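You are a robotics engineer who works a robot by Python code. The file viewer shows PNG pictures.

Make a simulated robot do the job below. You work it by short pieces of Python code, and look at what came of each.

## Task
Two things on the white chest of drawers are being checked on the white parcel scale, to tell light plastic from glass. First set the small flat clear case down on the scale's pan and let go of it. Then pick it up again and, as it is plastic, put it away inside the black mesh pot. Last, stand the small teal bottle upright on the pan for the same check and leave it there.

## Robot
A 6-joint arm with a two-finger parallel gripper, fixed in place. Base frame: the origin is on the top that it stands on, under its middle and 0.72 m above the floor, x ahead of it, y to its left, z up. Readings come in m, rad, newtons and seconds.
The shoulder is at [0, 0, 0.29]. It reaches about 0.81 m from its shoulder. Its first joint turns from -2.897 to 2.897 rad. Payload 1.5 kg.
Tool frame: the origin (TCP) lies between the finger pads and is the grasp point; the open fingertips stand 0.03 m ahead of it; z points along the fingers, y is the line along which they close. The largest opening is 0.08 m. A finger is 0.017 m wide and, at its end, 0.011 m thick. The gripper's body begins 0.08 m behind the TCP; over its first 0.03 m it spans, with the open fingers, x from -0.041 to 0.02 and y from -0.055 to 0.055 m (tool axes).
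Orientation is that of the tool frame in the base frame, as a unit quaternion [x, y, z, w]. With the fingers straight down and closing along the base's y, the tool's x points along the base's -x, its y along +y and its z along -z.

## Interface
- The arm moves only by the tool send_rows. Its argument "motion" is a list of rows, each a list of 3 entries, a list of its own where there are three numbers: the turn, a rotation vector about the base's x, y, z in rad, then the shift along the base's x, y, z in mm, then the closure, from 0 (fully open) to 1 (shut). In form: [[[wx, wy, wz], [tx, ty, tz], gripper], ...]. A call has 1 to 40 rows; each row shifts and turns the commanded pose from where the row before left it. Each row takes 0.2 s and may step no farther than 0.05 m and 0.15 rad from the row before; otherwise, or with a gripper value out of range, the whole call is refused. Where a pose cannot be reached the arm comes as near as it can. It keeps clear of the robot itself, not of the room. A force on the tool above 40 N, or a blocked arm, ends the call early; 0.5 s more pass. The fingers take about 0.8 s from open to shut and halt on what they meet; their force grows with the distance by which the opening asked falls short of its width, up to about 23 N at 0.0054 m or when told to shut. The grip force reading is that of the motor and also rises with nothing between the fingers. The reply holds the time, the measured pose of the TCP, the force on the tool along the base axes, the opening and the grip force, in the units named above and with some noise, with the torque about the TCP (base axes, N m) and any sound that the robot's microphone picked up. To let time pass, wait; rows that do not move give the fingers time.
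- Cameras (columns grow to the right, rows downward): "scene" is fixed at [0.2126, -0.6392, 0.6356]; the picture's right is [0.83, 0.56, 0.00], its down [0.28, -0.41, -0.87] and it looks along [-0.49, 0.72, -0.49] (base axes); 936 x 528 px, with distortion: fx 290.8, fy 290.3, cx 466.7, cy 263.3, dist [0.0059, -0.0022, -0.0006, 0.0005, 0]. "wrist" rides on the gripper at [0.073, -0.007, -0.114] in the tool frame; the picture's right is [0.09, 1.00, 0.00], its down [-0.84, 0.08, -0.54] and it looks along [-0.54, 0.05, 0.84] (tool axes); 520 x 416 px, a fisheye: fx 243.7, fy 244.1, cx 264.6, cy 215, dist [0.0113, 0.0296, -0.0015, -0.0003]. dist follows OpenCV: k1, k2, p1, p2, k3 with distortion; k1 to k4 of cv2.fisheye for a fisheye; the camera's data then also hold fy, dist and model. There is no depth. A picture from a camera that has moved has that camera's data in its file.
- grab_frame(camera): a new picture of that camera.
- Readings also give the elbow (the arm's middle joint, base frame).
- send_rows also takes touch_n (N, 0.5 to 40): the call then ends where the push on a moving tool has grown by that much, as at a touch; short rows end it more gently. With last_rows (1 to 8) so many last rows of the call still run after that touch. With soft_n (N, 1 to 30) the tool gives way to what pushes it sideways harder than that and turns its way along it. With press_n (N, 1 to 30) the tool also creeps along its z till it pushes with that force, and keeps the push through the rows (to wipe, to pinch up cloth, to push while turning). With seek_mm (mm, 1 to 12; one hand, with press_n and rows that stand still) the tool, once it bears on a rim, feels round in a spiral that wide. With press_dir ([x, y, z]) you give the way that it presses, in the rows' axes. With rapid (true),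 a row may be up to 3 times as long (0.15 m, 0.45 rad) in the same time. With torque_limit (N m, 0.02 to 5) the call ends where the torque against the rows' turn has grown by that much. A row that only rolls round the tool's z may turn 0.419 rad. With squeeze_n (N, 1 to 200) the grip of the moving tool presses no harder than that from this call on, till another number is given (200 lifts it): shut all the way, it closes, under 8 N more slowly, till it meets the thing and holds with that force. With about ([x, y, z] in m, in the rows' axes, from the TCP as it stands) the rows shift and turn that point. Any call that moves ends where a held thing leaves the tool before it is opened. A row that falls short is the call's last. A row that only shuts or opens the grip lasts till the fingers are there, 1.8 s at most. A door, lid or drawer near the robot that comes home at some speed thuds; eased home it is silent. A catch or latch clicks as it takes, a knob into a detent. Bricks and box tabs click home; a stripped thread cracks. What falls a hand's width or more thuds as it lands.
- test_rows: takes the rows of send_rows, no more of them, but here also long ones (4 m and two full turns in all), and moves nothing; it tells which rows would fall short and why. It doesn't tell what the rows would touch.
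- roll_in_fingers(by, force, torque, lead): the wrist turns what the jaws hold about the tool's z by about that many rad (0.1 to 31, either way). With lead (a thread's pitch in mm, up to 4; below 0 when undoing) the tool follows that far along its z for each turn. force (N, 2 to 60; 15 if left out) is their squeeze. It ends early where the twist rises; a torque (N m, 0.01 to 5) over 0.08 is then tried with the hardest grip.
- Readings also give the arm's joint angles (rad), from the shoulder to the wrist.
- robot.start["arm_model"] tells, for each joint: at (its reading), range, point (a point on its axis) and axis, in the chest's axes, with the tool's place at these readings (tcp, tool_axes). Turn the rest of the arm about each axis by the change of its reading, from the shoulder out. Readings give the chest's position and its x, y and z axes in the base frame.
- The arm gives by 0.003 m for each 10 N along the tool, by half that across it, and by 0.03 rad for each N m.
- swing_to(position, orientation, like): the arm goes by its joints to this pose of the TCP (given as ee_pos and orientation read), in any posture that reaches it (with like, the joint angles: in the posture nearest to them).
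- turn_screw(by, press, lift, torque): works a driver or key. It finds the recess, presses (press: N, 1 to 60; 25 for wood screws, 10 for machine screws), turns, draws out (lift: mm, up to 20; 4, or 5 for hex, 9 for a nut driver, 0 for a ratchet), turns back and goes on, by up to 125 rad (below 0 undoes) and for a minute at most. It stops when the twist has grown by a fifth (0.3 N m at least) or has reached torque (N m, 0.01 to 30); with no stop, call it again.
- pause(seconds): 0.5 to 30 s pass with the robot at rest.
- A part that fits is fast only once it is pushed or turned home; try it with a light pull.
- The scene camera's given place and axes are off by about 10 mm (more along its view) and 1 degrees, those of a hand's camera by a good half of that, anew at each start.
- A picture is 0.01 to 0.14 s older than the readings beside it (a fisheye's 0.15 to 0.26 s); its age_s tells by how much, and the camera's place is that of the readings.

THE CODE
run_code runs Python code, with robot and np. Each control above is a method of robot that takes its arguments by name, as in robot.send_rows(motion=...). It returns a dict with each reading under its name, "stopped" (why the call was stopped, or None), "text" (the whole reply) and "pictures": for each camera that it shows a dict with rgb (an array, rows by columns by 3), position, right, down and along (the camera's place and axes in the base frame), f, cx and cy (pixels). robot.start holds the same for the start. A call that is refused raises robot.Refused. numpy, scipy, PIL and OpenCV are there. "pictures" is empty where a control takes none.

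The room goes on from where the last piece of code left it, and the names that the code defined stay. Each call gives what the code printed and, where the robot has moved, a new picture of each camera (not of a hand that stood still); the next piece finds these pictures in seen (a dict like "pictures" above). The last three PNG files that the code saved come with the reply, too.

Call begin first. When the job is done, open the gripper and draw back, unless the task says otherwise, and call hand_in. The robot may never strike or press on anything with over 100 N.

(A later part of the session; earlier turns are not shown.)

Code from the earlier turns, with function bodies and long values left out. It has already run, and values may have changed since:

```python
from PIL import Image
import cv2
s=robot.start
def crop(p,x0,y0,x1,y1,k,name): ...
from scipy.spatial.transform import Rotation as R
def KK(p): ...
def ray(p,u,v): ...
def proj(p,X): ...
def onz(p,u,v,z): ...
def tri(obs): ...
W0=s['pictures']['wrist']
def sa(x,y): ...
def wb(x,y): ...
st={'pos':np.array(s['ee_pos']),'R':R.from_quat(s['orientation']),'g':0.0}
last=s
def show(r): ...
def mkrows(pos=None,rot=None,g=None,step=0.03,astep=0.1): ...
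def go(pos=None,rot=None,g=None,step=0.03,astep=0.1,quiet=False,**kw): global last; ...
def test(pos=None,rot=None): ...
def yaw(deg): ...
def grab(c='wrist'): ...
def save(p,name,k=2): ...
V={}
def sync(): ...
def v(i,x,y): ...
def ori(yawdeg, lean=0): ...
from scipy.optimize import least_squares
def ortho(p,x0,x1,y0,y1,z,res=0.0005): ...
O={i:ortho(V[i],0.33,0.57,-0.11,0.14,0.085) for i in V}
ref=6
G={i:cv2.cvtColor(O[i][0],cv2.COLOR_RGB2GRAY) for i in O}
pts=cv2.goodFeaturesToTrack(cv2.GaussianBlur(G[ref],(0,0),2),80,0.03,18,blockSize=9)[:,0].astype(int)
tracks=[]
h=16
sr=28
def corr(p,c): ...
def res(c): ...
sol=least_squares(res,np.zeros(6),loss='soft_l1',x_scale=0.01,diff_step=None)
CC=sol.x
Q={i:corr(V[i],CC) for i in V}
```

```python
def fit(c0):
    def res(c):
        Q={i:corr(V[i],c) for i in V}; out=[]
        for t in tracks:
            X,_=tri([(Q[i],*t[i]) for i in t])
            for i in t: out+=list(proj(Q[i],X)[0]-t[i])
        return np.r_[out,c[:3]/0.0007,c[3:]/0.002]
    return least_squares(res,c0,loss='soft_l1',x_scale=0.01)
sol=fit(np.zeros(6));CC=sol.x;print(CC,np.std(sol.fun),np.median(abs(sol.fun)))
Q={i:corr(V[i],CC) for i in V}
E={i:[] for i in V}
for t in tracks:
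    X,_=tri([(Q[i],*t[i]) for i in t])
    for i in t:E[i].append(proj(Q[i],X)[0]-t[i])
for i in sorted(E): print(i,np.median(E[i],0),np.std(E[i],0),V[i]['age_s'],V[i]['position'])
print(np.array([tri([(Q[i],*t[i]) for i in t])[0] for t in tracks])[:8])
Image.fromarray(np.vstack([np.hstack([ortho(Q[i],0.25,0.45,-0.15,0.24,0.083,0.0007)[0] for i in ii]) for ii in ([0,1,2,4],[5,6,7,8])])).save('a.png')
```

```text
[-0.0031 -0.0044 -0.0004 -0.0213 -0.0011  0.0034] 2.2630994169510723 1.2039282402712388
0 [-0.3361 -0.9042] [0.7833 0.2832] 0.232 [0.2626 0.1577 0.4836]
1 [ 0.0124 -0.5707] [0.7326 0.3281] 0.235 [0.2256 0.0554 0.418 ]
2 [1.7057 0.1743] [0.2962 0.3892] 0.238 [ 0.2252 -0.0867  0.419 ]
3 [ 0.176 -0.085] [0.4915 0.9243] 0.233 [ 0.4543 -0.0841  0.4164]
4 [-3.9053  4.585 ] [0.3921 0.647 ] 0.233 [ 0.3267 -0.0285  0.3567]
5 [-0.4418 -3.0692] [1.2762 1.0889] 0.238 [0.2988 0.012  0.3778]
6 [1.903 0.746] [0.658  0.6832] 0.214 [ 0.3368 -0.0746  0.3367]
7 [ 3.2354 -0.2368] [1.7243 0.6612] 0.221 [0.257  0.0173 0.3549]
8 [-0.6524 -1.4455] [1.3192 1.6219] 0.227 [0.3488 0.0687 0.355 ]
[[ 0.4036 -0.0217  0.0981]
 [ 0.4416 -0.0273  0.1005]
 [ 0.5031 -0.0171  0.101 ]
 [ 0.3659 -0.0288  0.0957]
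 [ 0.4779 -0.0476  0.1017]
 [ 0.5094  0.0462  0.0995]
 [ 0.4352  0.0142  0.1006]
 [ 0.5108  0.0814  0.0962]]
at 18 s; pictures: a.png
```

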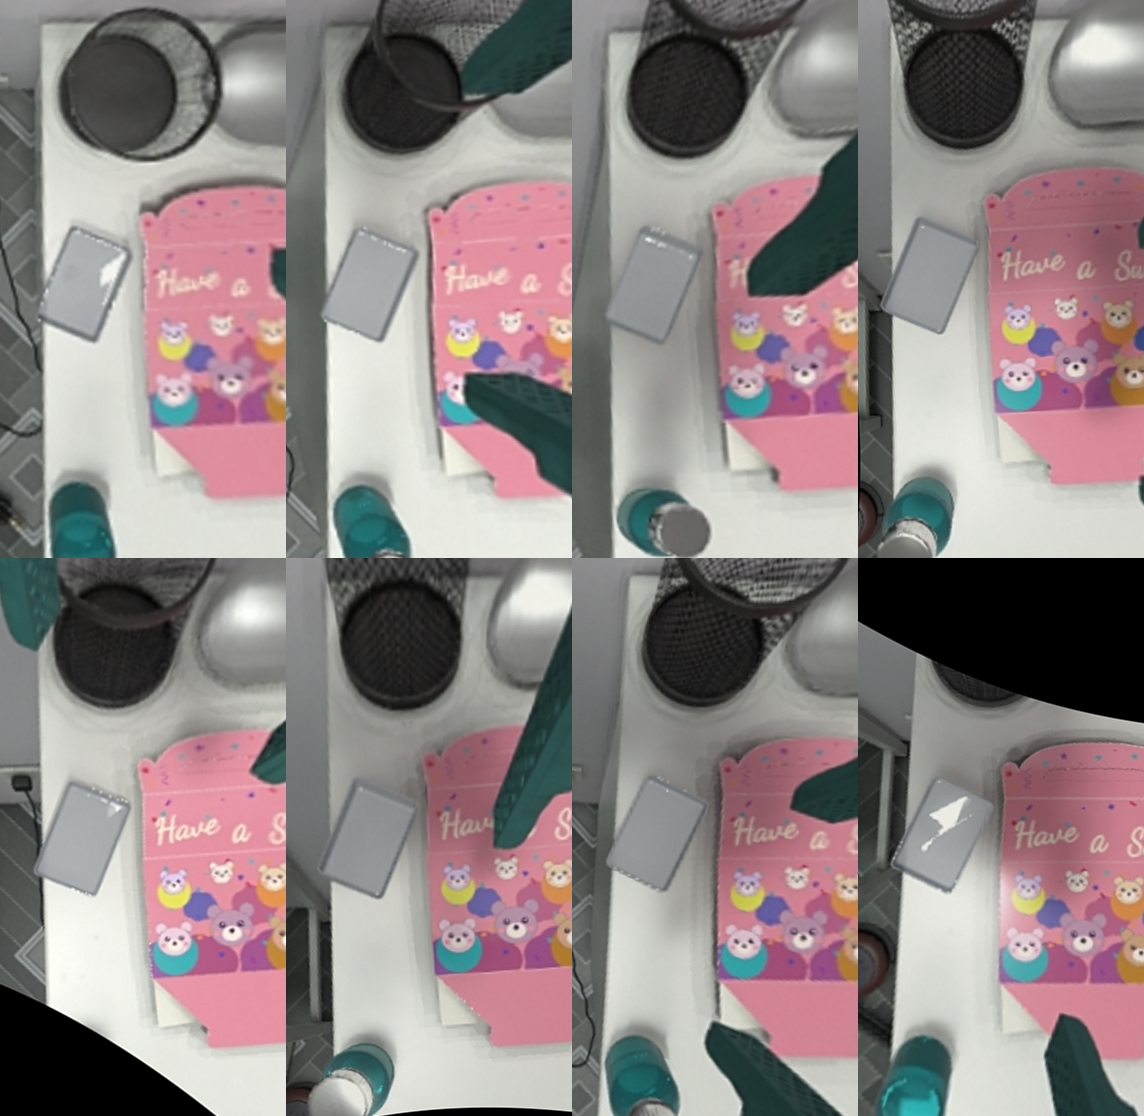

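```python
def look(name=None):
    global last
    last=robot.pause(seconds=0.7); p=grab(); p['ee']=np.array(last['ee_pos']); p['q']=last['orientation']
    if name: save(p,name)
    return p
Vold=dict(V); V={0:W0}
V[8]=look()
print(V[8]['position'],Vold[8]['position'],V[8]['ee'])
go([0.33,0.03,0.20],ori(-112,-30),quiet=True); V[9]=look('v9.png'); show(last)
go([0.42,0.0,0.22],ori(-170,-20),quiet=True); V[10]=look(); show(last)
go([0.40,-0.02,0.24],ori(-60,0),quiet=True); V[11]=look()
go([0.38,0.0,0.22],ori(0,0),quiet=True); V[12]=look()
go([0.33,0.0,0.22],ori(90,0),quiet=True); V[6]=look()
go([0.325,0.12,0.26],ori(90,0),quiet=True); V[13]=look('v13.png'); show(last)
```

```text
[0.3486 0.0687 0.355 ] [0.3488 0.0687 0.355 ] [ 0.3283 -0.0011  0.239 ]
{'time_s': 21.2, 'ee_pos': [0.3278, 0.0289, 0.1992], 'orientation': [0.801, 0.541, 0.213, -0.144], 'ft_force': [-0.3, 1.0, -0.8], 'wrist_torque': [0.02, 0.0, 0.04], 'gripper_width': 0.08, 'gripper_force': 0.0, 'joint angles': [0.255, 0.183, 0.0, 2.213, 0.485, 0.958, 0.908], 'stopped': None}
{'time_s': 24.4, 'ee_pos': [0.4181, -0.0007, 0.2178], 'orientation': [0.981, 0.085, 0.172, -0.014], 'ft_force': [0.5, -1.0, 0.3], 'wrist_torque': [-0.01, -0.03, -0.03], 'gripper_width': 0.08, 'gripper_force': 0.0, 'joint angles': [0.042, 0.244, 0.0, 1.969, -0.049, 0.686, 2.655], 'stopped': None}
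{'time_s': 39.3, 'ee_pos': [0.323, 0.1199, 0.2575], 'orientation': [-0.705, 0.709, 0.002, -0.001], 'ft_force': [-0.6, -0.1, -0.5], 'wrist_torque': [-0.01, 0.03, 0.0], 'gripper_width': 0.08, 'gripper_force': 0.1, 'joint angles': [-0.353, 0.175, 0.0, 1.855, -0.367, 1.312, -1.581], 'stopped': None}
at 39 s; pictures: scene, wrist, v9.png, v13.png
```

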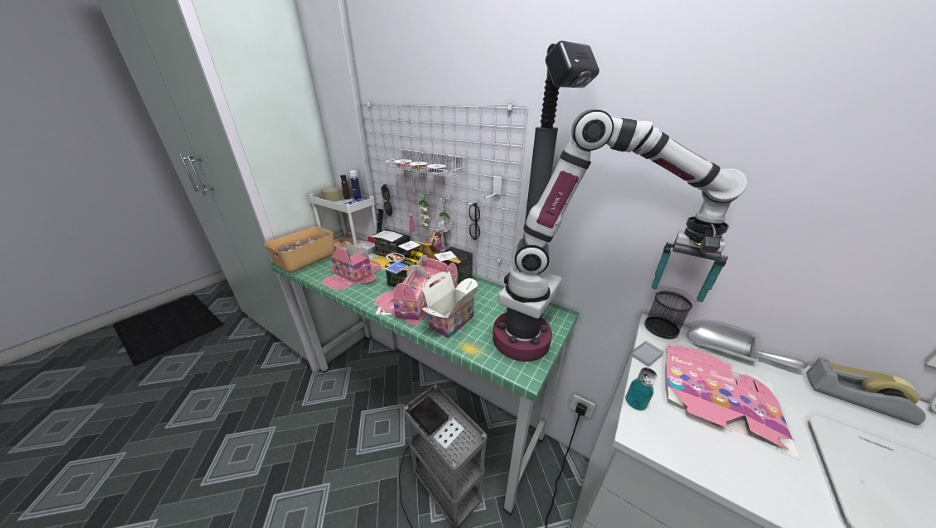

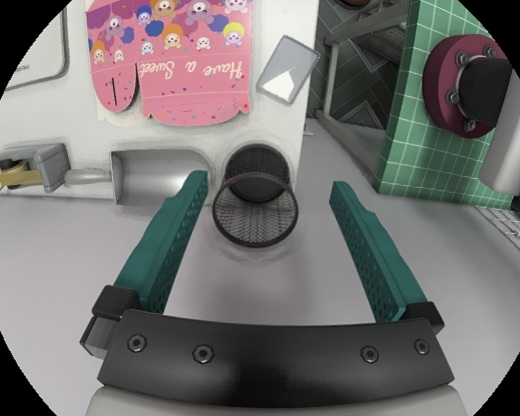

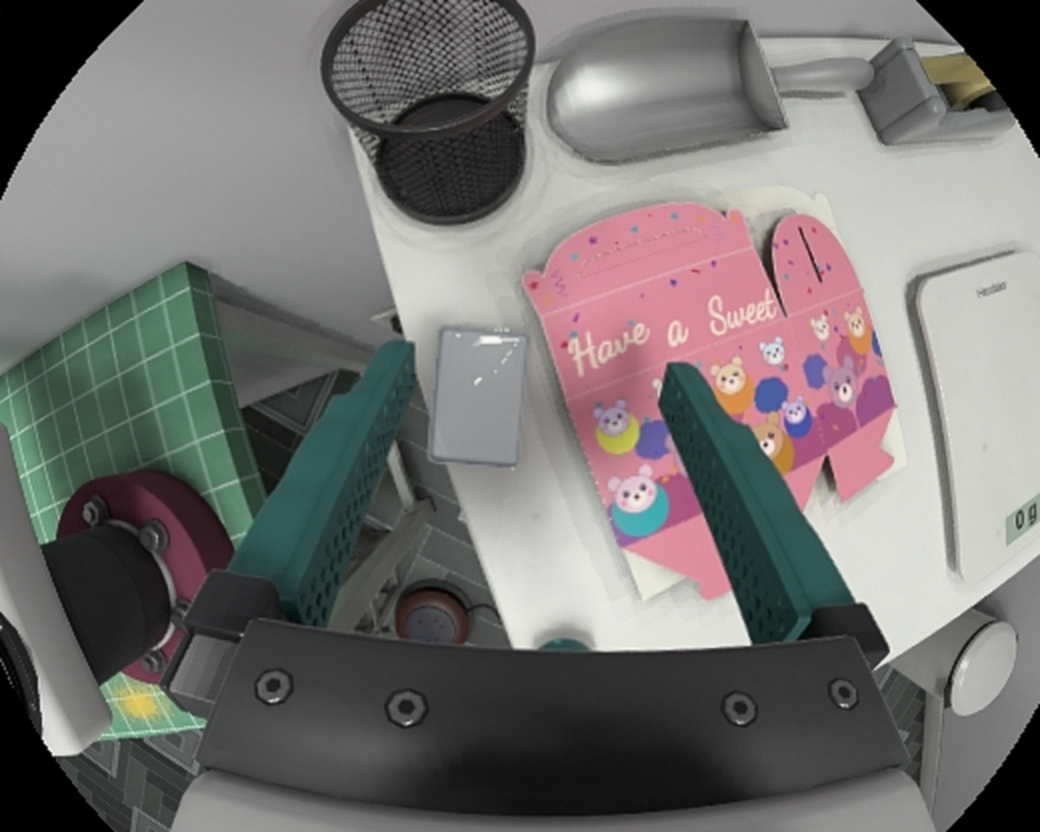

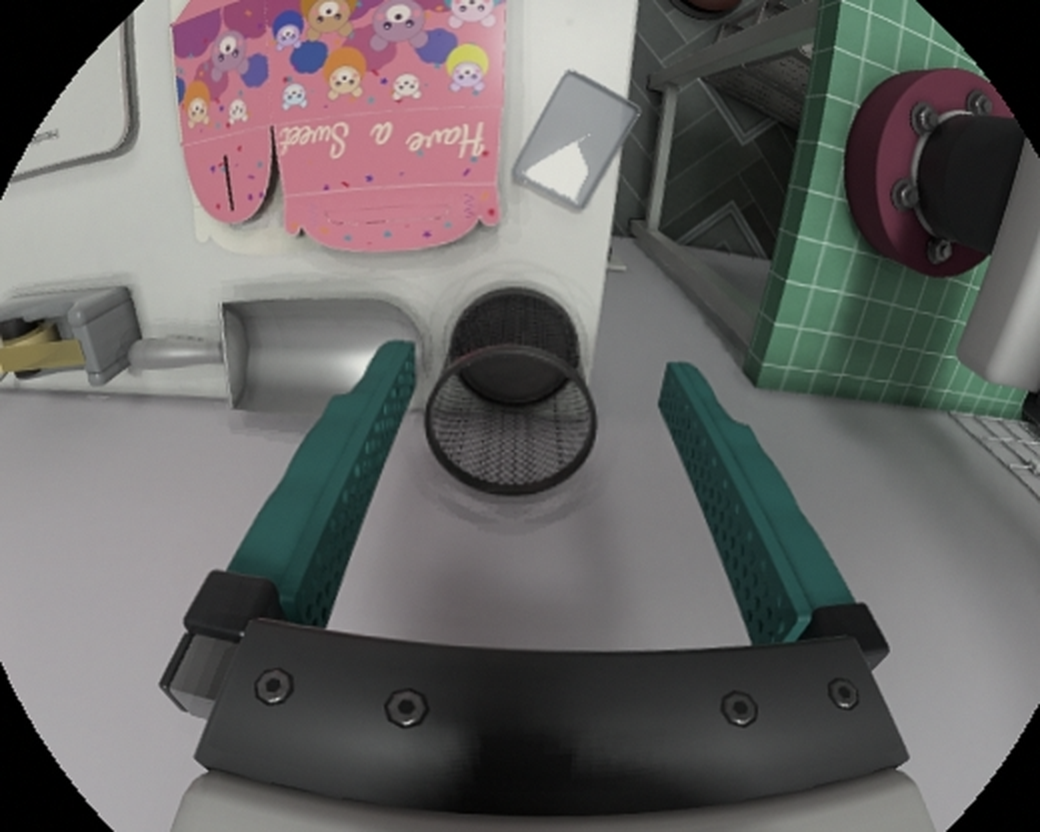

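```python
def mktracks(ref=6,z=0.092):
    O={i:ortho(V[i],0.33,0.57,-0.11,0.14,z) for i in V}
    G=cv2.cvtColor(O[ref][0],cv2.COLOR_RGB2GRAY)
    pts=cv2.goodFeaturesToTrack(cv2.GaussianBlur(G,(0,0),2),80,0.03,18,blockSize=9)[:,0].astype(int)
    tracks=[];h=16;sr=28
    for (x,y) in pts:
        if min(x,y)<h+sr or x>=G.shape[1]-h-sr or y>=G.shape[0]-h-sr: continue
        T=O[ref][0][y-h:y+h+1,x-h:x+h+1]
        if T[...,0].mean()<130: continue
        tr={ref:O[ref][1][y,x].astype(float)}
        for i in O:
            if i==ref: continue
            m=cv2.matchTemplate(O[i][0][y-h-sr:y+h+sr+1,x-h-sr:x+h+sr+1],T,cv2.TM_CCOEFF_NORMED)
            _,mx,_,(a,b)=cv2.minMaxLoc(m)
            if mx>0.88: tr[i]=O[i][1][y+b-sr,x+a-sr].astype(float)
        if len(tr)>=5: tracks.append(tr)
    return tracks
tracks=mktracks();print(len(tracks))
sol=fit(np.zeros(6));CC=sol.x;print(CC,np.std(sol.fun),np.median(abs(sol.fun)))
Q={i:corr(V[i],CC) for i in V}
E={i:[] for i in V}
for t in tracks:
    X,_=tri([(Q[i],*t[i]) for i in t])
    for i in t:E[i].append(proj(Q[i],X)[0]-t[i])
for i in sorted(E): print(i,len(E[i]),np.median(E[i],0),np.std(E[i],0))
print(np.array([tri([(Q[i],*t[i]) for i in t])[0] for t in tracks])[:8])
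Image.fromarray(np.vstack([np.hstack([ortho(Q[i],0.25,0.45,-0.15,0.24,0.083,0.0007)[0] for i in ii]) for ii in ([0,6,8,9],[10,11,12,13])])).save('a.png')
# fingertip check
p=V[13];Rt=R.from_quat(p['q'])
for sx in(1,-1):
  for sy in (1,-1):
    X=p['ee']+Rt.apply([0.0085*sx,0.04*sy,0.03]);print(sx,sy,proj(p,X)*2+1,proj(Q[13],X)*2+1)
```

```text
63
[-0.0031 -0.0002  0.0028 -0.0107 -0.0021  0.0089] 0.8124828427425859 0.31247749086158194
0 27 [-0.1591 -0.01  ] [0.3253 0.3826]
6 63 [-0.3325 -0.4998] [0.5915 0.2891]
8 60 [0.2625 0.0838] [0.4597 0.2549]
9 50 [ 0.3127 -0.3902] [1.9757 1.0715]
10 47 [-0.3611  0.6525] [0.221  0.2099]
11 49 [0.1302 0.1994] [0.5041 0.2811]
12 60 [-0.1443 -0.3357] [0.2412 0.4281]
13 53 [0.283  0.6662] [0.1917 0.1987]
[[ 0.404  -0.0191  0.1011]
 [ 0.5076 -0.0146  0.0942]
 [ 0.4793 -0.0447  0.1007]
 [ 0.3618 -0.0234  0.1004]
 [ 0.554  -0.0374  0.085 ]
 [ 0.371  -0.0235  0.1008]
 [ 0.5142  0.0501  0.0921]
 [ 0.4359  0.0143  0.0999]]
1 1 [[652.4869 368.7672]] [[664.0273 362.2573]]
1 -1 [[415.3314 348.4967]] [[422.8395 343.3242]]
-1 1 [[642.4785 411.6921]] [[653.7491 405.8325]]
-1 -1 [[416.3484 393.3134]] [[423.968  389.0349]]
at 39 s; pictures: a.png
```

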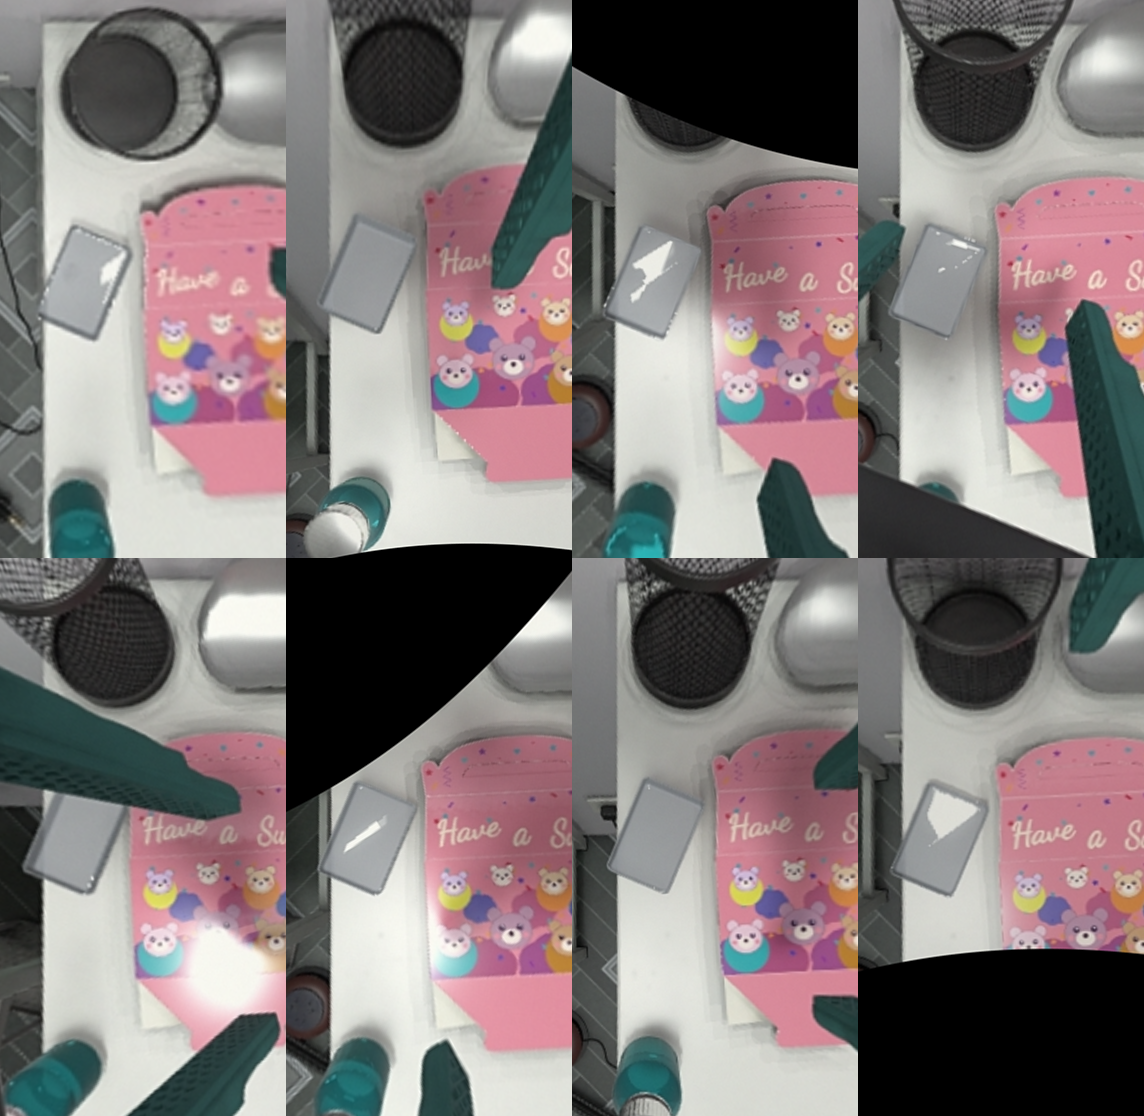

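```python
def og(p,x0,x1,y0,y1,z,res=0.0003,grid=0.01):
    im=ortho(p,x0,x1,y0,y1,z,res)[0].copy(); ov=im.copy()
    for x in np.arange(np.ceil(x0/grid-1e-6)*grid,x1,grid):
        u=int(round((x-x0)/res)); cv2.line(ov,(u,0),(u,im.shape[0]),(255,0,0),1)
    for y in np.arange(np.ceil(y0/grid-1e-6)*grid,y1,grid):
        w=int(round((y1-y)/res)); cv2.line(ov,(0,w),(im.shape[1],w),(255,0,0),1)
    im=cv2.addWeighted(im,0.75,ov,0.25,0)
    for x in np.arange(np.ceil(x0/grid-1e-6)*grid,x1,grid*2): cv2.putText(im,'%d'%round(x*1000),(int((x-x0)/res),10),0,0.35,(0,0,255),1)
    for y in np.arange(np.ceil(y0/grid-1e-6)*grid,y1,grid*2): cv2.putText(im,'%d'%round(y*1000),(0,int((y1-y)/res)),0,0.35,(0,0,255),1)
    return im
def tile(ims,n,name):
    Image.fromarray(np.vstack([np.hstack(ims[i:i+n]) for i in range(0,len(ims),n)])).save(name)
tile([og(Q[i],0.26,0.37,-0.01,0.10,0.085,0.00025) for i in (6,8,9,10,12,13)],3,'a.png')
tile([og(Q[i],0.26,0.39,0.11,0.24,0.172) for i in (0,9,13,12)],2,'b.png')
tile([og(Q[i],0.26,0.39,0.11,0.24,0.078) for i in (0,9,13,12)],2,'c.png')
```

```text
at 39 s; pictures: a.png, b.png, c.png
```

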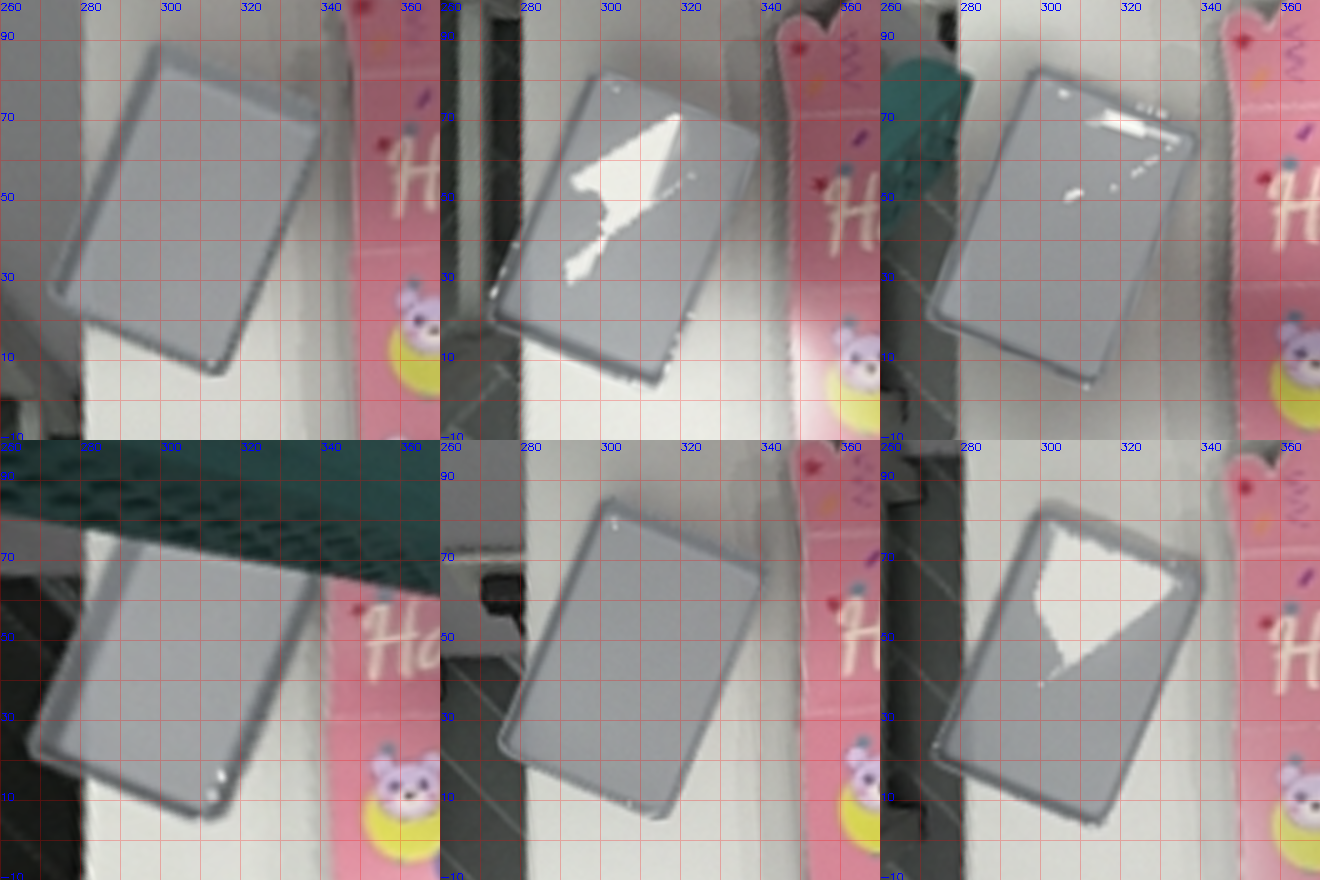

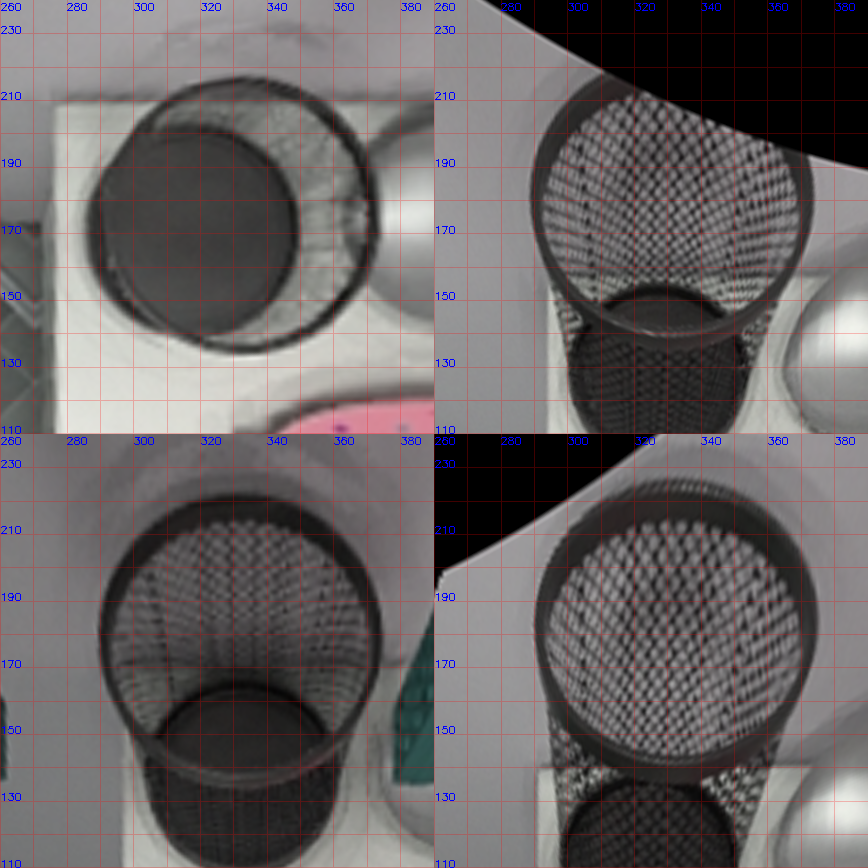

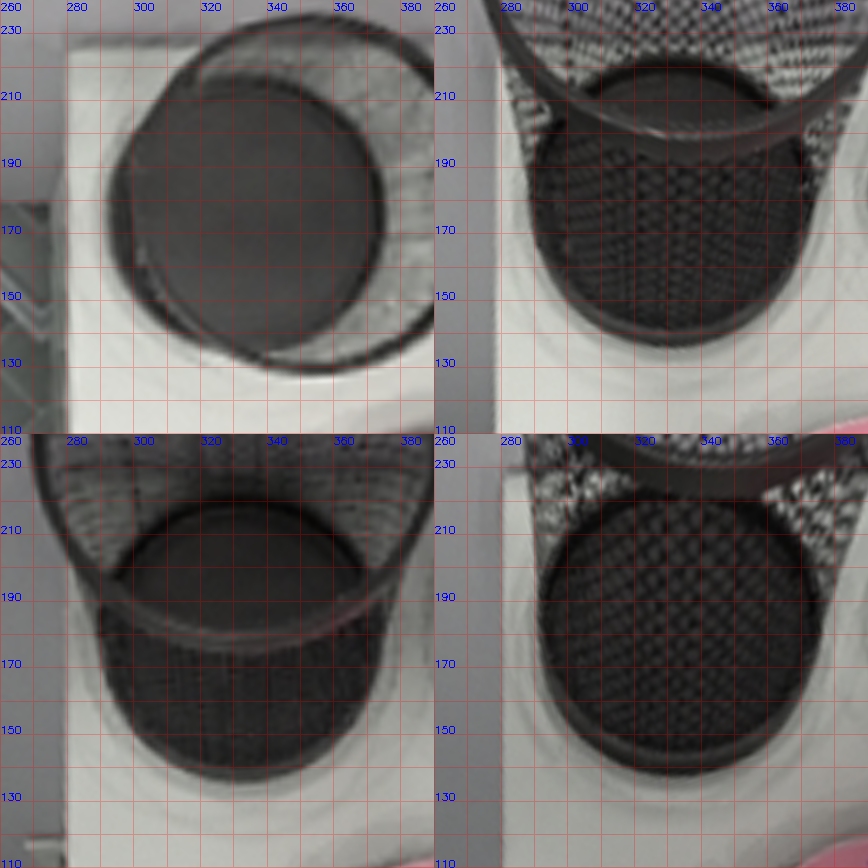

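```python
p=Q[13];Rt=R.from_quat(p['q'])
def intool(p,u,v,x):
    o,d=ray(p,u,v);Rt=R.from_quat(p['q']);o=Rt.inv().apply(o-p['ee']);d=Rt.inv().apply(d);return (o+d*(x-o[0])/d[0])*1000
for q in [(413,343),(390,342),(378,350),(352,392),(330,397),(292,462),(232,570),(668,363),(690,364),(703,378),(728,420),(750,428),(790,495),(843,605)]:
    print(q,intool(p,q[0]/2-.5,q[1]/2-.5,0.0085),intool(p,q[0]/2-.5,q[1]/2-.5,0.0))
crop(p,80,150,460,350,3,'a.png')
tile([og(Q[i],0.26,0.35,-0.165,-0.075,z) for z in (0.078,0.135,0.17) for i in (0,8,11,12)],4,'b.png')
crop(seen['scene'],630,150,780,420,4,'c.png')
```

```text
(413, 343) [  8.5    -43.2652  29.8439] [  0.     -47.6472  49.0763]
(390, 342) [  8.5    -51.047   29.7618] [  0.     -56.4646  48.9832]
(378, 350) [  8.5    -53.293   23.0843] [  0.     -59.0095  41.4171]
(352, 392) [  8.5    -53.0439  -4.3813] [  0.     -58.7271  10.2966]
(330, 397) [  8.5    -58.2792  -7.6922] [  0.     -64.6592   6.5452]
(292, 462) [  8.5    -57.2728 -36.2454] [  0.     -63.5188 -25.8076]
(232, 570) [  8.5    -56.8115 -67.5555] [  0.     -62.9962 -61.2843]
(668, 363) [ 8.5    41.3487 29.7326] [ 0.     48.2265 48.9501]
(690, 364) [ 8.5    49.6849 30.885 ] [ 0.     57.672  50.2559]
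(703, 378) [ 8.5    51.2449 20.8272] [ 0.     59.4396 38.8597]
(728, 420) [ 8.5    50.7486 -4.8041] [ 0.     58.8773  9.8176]
(750, 428) [ 8.5    56.5165 -8.1674] [ 0.     65.4127  6.0067]
(790, 495) [  8.5    55.962 -36.907] [  0.      64.7844 -26.5573]
(843, 605) [  8.5     53.8845 -69.2551] [  0.      62.4305 -63.21  ]
at 39 s; pictures: a.png, b.png, c.png
```

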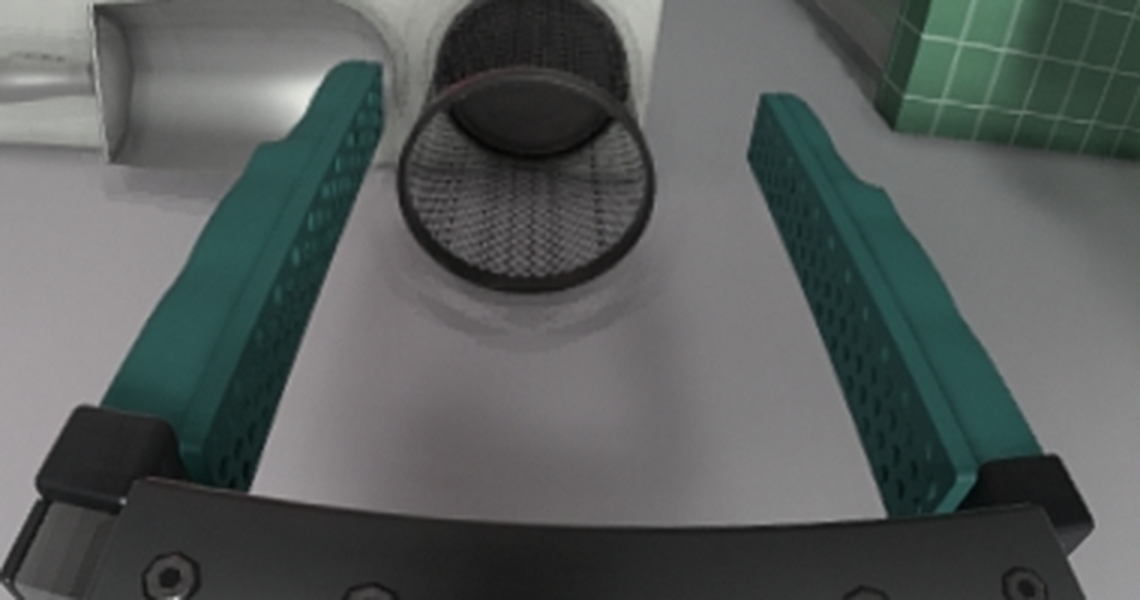

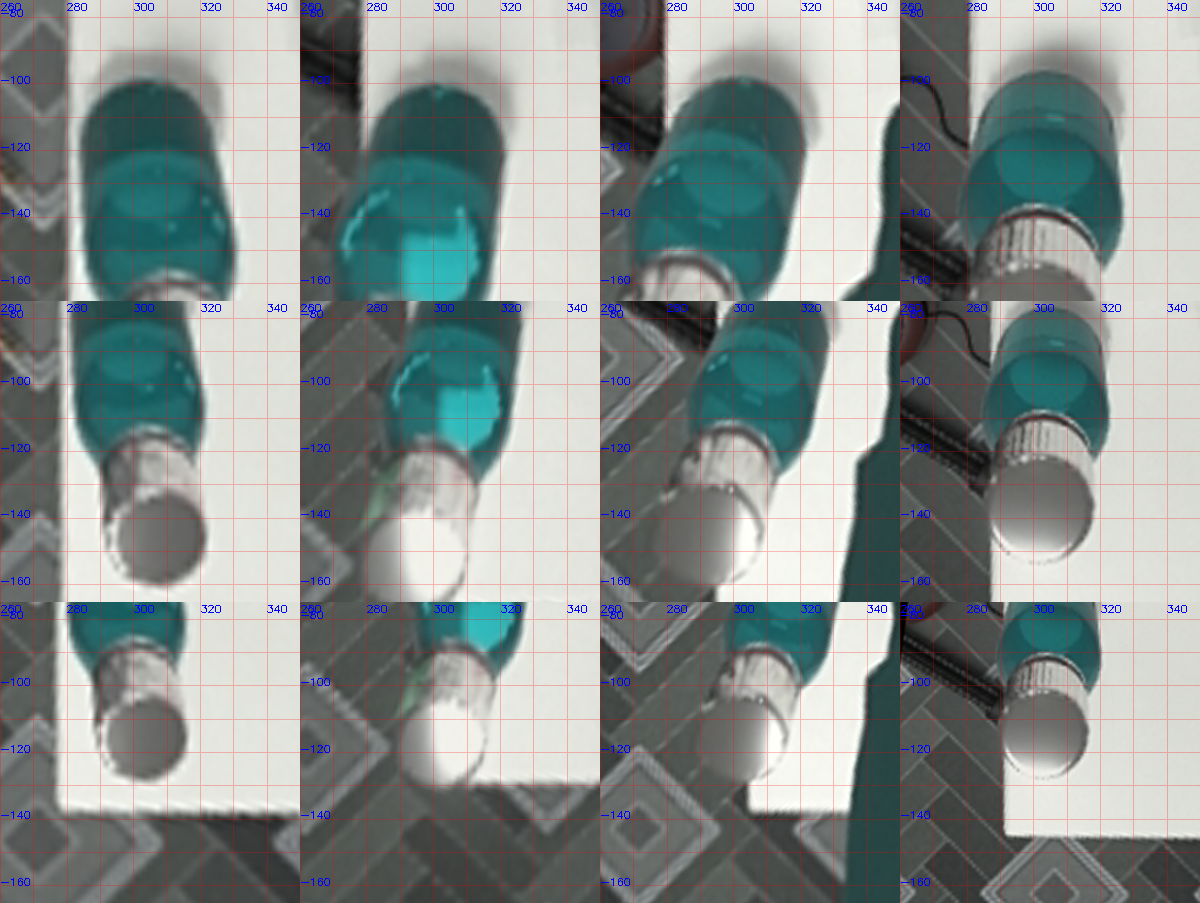

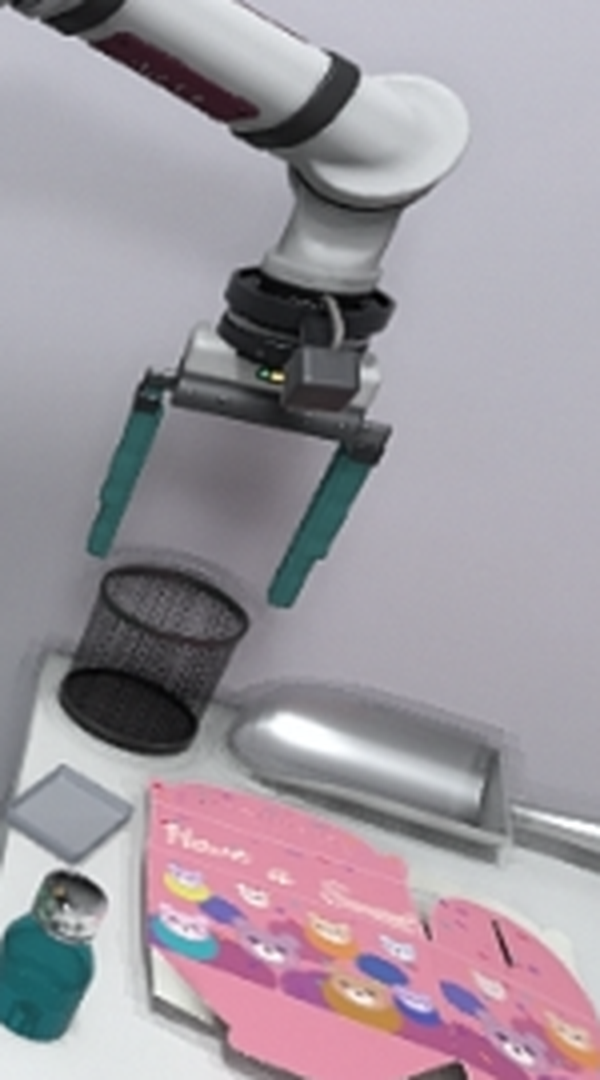

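```python
AM=s['arm_model'];CH=np.array([0,0,0.2914]);IDX=[0,1,3,4,5,6]
def fk(q):
    Rm=np.eye(3);t=np.zeros(3);pts=[]
    for i in IDX:
        a=np.array(AM['axis'][i]);a/=np.linalg.norm(a);p=np.array(AM['point'][i])
        pts.append(Rm@p+t+CH)
        Ri=R.from_rotvec(a*(q[i]-AM['at'][i])).as_matrix()
        t=t+Rm@(p-Ri@p);Rm=Rm@Ri
    return Rm@np.array(AM['tcp'])+t+CH,R.from_matrix(Rm@np.array(AM['tool_axes']).T),pts
def ik(pos,rot,q0):
    def f(x):
        q=np.zeros(7);q[IDX]=x;p,r,_=fk(q);return np.r_[p-pos,0.2*(r*rot.inv()).as_rotvec()]
    so=least_squares(f,np.array(q0)[IDX]);q=np.zeros(7);q[IDX]=so.x;return q,np.linalg.norm(so.fun)
def chain(wps,q0,n=10,verbose=True):
    q=np.array(q0);p0,r0,_=fk(q)
    for pos,rot in wps:
        pos=np.array(pos);w=(rot*r0.inv()).as_rotvec();mx=np.full(7,-9.);mn=np.full(7,9.);e=0;j=0
        for k in range(1,n+1):
            qn,er=ik(p0+(pos-p0)*k/n,R.from_rotvec(w*k/n)*r0,q);j=max(j,abs(qn-q).max());q=qn;mx=np.maximum(mx,q);mn=np.minimum(mn,q);e=max(e,er)
        p0,r0=pos,rot
        if verbose: print(np.round(q,2),'err %.4f jump %.2f'%(e,j),'j5',np.round([mn[4],mx[4]],2),'j7',np.round([mn[6],mx[6]],2),'j4',np.round([mn[3],mx[3]],2),'wrist',np.round(fk(q)[2][4],3))
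    return q
print(fk(last['joint angles'])[0],last['ee_pos'])
qp=chain([([0.33,0,0.26],ori(0)),([0.33,0.03,0.2],ori(-113,-30)),([0.301,0.033,0.109],ori(-113,-30))],last['joint angles'])
for hd in (0,15,30,45):
    print('heading',hd);u=np.array([np.cos(np.radians(hd)),np.sin(np.radians(hd)),0]);c=np.array([0.66,-0.065,0])
    chain([([0.33,0.03,0.2],ori(-113,-30)),(c-0.012*u+[0,0,0.17],ori(hd-180,-35)),(c-0.012*u+[0,0,0.128],ori(hd-180,-35)),(c-0.04*u+[0,0,0.17],ori(hd-180,-60)),(c-0.04*u+[0,0,0.121],ori(hd-180,-60))],qp)
```

```text
[0.3245 0.1196 0.2594] [0.323, 0.1199, 0.2575]
[-0.    0.12  0.    1.92 -0.36  1.3  -0.36] err 0.0000 jump 0.12 j5 [-0.37 -0.36] j7 [-1.46 -0.36] j4 [1.87 1.92] wrist [ 0.33  -0.     0.485]
[0.25 0.18 0.   2.22 0.5  0.95 0.92] err 0.0000 jump 0.13 j5 [-0.31  0.5 ] j7 [-0.23  0.92] j4 [1.9  2.22] wrist [ 0.286 -0.074  0.395]
[0.27 0.39 0.   2.4  0.96 0.67 0.49] err 0.0000 jump 0.06 j5 [0.53 0.96] j7 [0.49 0.89] j4 [2.24 2.4 ] wrist [ 0.257 -0.071  0.304]
heading 0
[0.25 0.18 0.   2.22 0.5  0.95 0.92] err 0.0000 jump 0.06 j5 [0.5 0.9] j7 [0.55 0.92] j4 [2.22 2.39] wrist [ 0.286 -0.074  0.395]
[ 0.12  0.92  0.    1.09 -0.01  0.6   2.76] err 0.0000 jump 0.28 j5 [-0.01  0.65] j7 [1.02 2.76] j4 [1.09 2.15] wrist [ 0.519 -0.065  0.354]
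[0.12 0.99 0.   1.12 0.05 0.5  2.76] err 0.0000 jump 0.01 j5 [-0.01  0.05] j7 [2.76 2.76] j4 [1.1  1.12] wrist [ 0.519 -0.065  0.312]
[0.15 0.78 0.   1.69 2.68 0.46 0.13] err 0.0000 jump 0.66 j5 [0.13 2.68] j7 [0.13 2.72] j4 [1.2  1.69] wrist [ 0.425 -0.065  0.282]
[0.15 0.9  0.   1.67 2.72 0.57 0.03] err 0.0000 jump 0.01 j5 [2.68 2.72] j7 [0.03 0.12] j4 [1.67 1.69] wrist [ 0.425 -0.065  0.233]
heading 15
[0.25 0.18 0.   2.22 0.5  0.95 0.92] err 0.0000 jump 0.06 j5 [0.5 0.9] j7 [0.55 0.92] j4 [2.22 2.39] wrist [ 0.286 -0.074  0.395]
[0.19 0.97 0.   1.01 0.23 0.76 2.22] err 0.0000 jump 0.20 j5 [0.23 0.6 ] j7 [0.99 2.22] j4 [1.01 2.14] wrist [ 0.524 -0.102  0.354]
[0.19 1.03 0.   1.03 0.32 0.66 2.17] err 0.0000 jump 0.01 j5 [0.24 0.32] j7 [2.17 2.21] j4 [1.01 1.03] wrist [ 0.524 -0.102  0.312]
[0.28 0.83 0.   1.58 1.87 0.61 0.61] err 0.0000 jump 0.20 j5 [0.45 1.87] j7 [0.61 2.08] j4 [1.11 1.58] wrist [ 0.433 -0.126  0.282]
[0.28 0.95 0.   1.56 1.99 0.66 0.43] err 0.0000 jump 0.02 j5 [1.88 1.99] j7 [0.43 0.59] j4 [1.56 1.58] wrist [ 0.433 -0.126  0.233]
heading 30
[0.25 0.18 0.   2.22 0.5  0.95 0.92] err 0.0000 jump 0.06 j5 [0.5 0.9] j7 [0.55 0.92] j4 [2.22 2.39] wrist [ 0.286 -0.074  0.395]
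[0.25 1.08 0.   0.79 0.27 1.03 1.83] err 0.0000 jump 0.26 j5 [0.27 0.54] j7 [0.97 1.83] j4 [0.79 2.12] wrist [ 0.538 -0.136  0.354]
[0.25 1.13 0.   0.83 0.34 0.94 1.79] err 0.0000 jump 0.01 j5 [0.27 0.34] j7 [1.79 1.82] j4 [0.8  0.83] wrist [ 0.538 -0.136  0.312]
[0.38 0.94 0.   1.34 1.3  0.87 0.83] err 0.0000 jump 0.11 j5 [0.44 1.3 ] j7 [0.83 1.71] j4 [0.91 1.34] wrist [ 0.457 -0.182  0.282]
[0.38 1.05 0.   1.32 1.4  0.87 0.7 ] err 0.0000 jump 0.01 j5 [1.31 1.4 ] j7 [0.7  0.82] j4 [1.32 1.34] wrist [ 0.457 -0.182  0.233]
heading 45
[0.25 0.18 0.   2.22 0.5  0.95 0.92] err 0.0000 jump 0.06 j5 [0.5 0.9] j7 [0.55 0.92] j4 [2.22 2.39] wrist [ 0.286 -0.074  0.395]
[0.29 1.36 0.   0.21 0.11 1.52 1.55] err 0.0028 jump 0.58 j5 [0.11 0.5 ] j7 [0.95 1.55] j4 [0.21 2.11] wrist [ 0.556 -0.163  0.353]
[0.29 1.44 0.   0.21 0.14 1.46 1.53] err 0.0026 jump 0.01 j5 [0.11 0.14] j7 [1.53 1.54] j4 [0.21 0.21] wrist [ 0.559 -0.164  0.312]
[0.44 1.14 0.   0.93 0.88 1.23 0.92] err 0.0000 jump 0.23 j5 [0.27 0.88] j7 [0.92 1.47] j4 [0.44 0.93] wrist [ 0.494 -0.231  0.282]
[0.44 1.24 0.   0.9  0.93 1.2  0.85] err 0.0000 jump 0.01 j5 [0.88 0.93] j7 [0.85 0.91] j4 [0.9  0.93] wrist [ 0.494 -0.231  0.233]
at 39 s; pictures: none, as the robot has not moved
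```

```python
def U(deg): return np.array([np.cos(np.radians(deg)),np.sin(np.radians(deg)),0])
def lk(name=None): return corr(look(name),CC)
go([0.33,0.0,0.25],ori(0),quiet=True)
cc=np.array([0.3055,0.044,0]);P1=cc-0.011*U(67)
go(P1+[0,0,0.19],ori(-113,-35),g=0.32,quiet=True)
go(P1+[0,0,0.135],step=0.015,quiet=True)
p=lk('v.png');show(last)
tile([og(p,0.25,0.37,-0.02,0.10,0.089,0.0002)],1,'a.png')
```

```text
{'time_s': 49.5, 'ee_pos': [0.3013, 0.032, 0.134], 'orientation': [0.796, 0.525, 0.251, -0.166], 'ft_force': [0.9, 1.0, -0.8], 'wrist_torque': [0.01, -0.02, 0.01], 'gripper_width': 0.0539, 'gripper_force': 0.0, 'joint angles': [0.333, 0.335, 0.0, 2.403, 0.901, 0.806, 0.45], 'stopped': None}
at 49 s; pictures: scene, wrist, v.png, a.png
```

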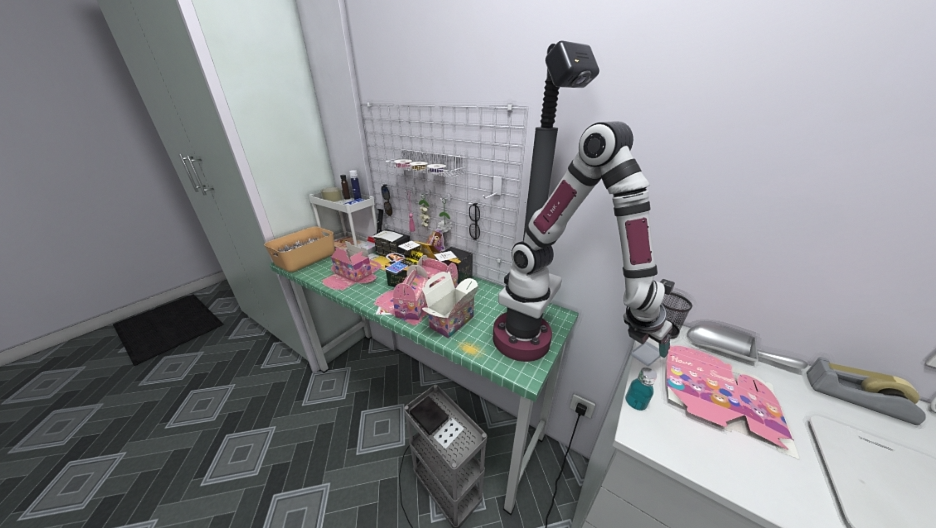

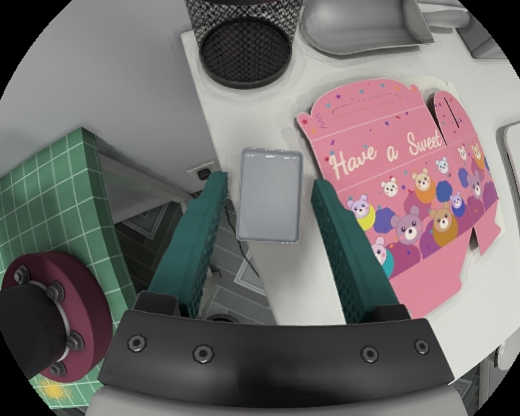

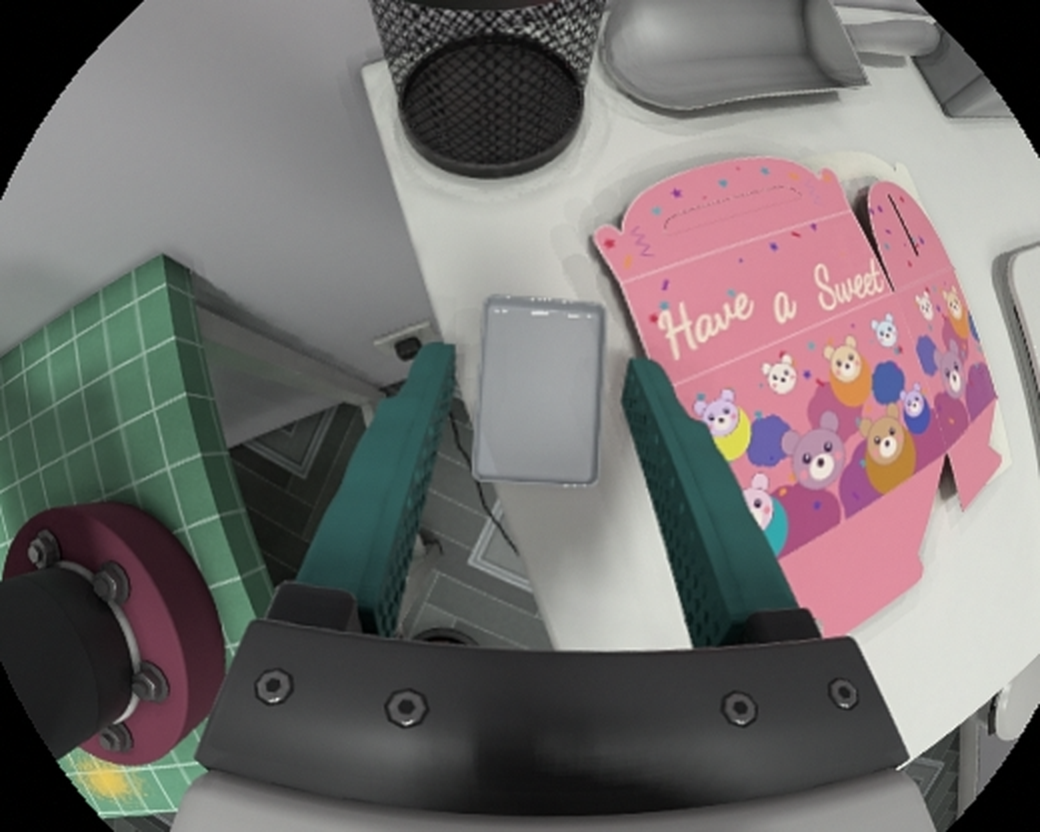

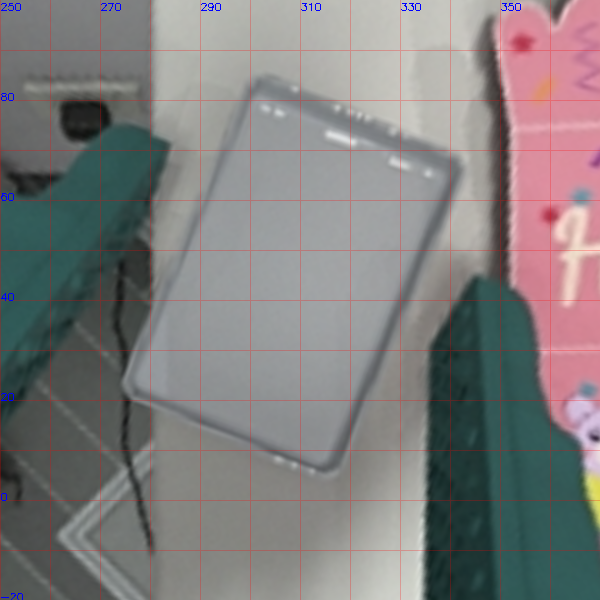

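```python
go(P1+[0,0,0.115],step=0.01,quiet=True)
r=go(P1+[0,0,0.100],step=0.001,touch_n=2.5)
p=lk('v.png');show(last)
```

```text
time_s: 52.1
ee_pos: [0.3006, 0.0315, 0.1094]
orientation: [0.797, 0.525, 0.251, -0.165]
ft_force: [0.2, 0.7, -0.1]
wrist_torque: [0.0, -0.04, -0.01]
gripper_width: 0.0539
gripper_force: 0.1
joint angles: [0.335, 0.421, 0.0, 2.412, 1.025, 0.761, 0.321]
elbow: [0.1401, -0.0445, 0.5511]
joints allow a turn about the tool's z of: [2.618, -3.316]
chest position: [0.0006, 0.0002, 0.2914]
chest axes: [[1.0, 0.0, 0.0], [0.0, 1.0, 0.0], [0.0, 0.0, 1.0]]
stopped in row 6: the force on the tool changed by as much as was asked; the commanded pose now lies on the row's line, as far along as the tool got
{'time_s': 52.8, 'ee_pos': [0.3006, 0.0316, 0.1094], 'orientation': [0.796, 0.525, 0.251, -0.166], 'ft_force': [-0.4, 0.6, 0.2], 'wrist_torque': [-0.01, -0.06, -0.03], 'gripper_width': 0.0539, 'gripper_force': 0.0, 'joint angles': [0.335, 0.421, 0.0, 2.412, 1.023, 0.761, 0.321], 'stopped': None}
at 53 s; pictures: scene, wrist, v.png
```

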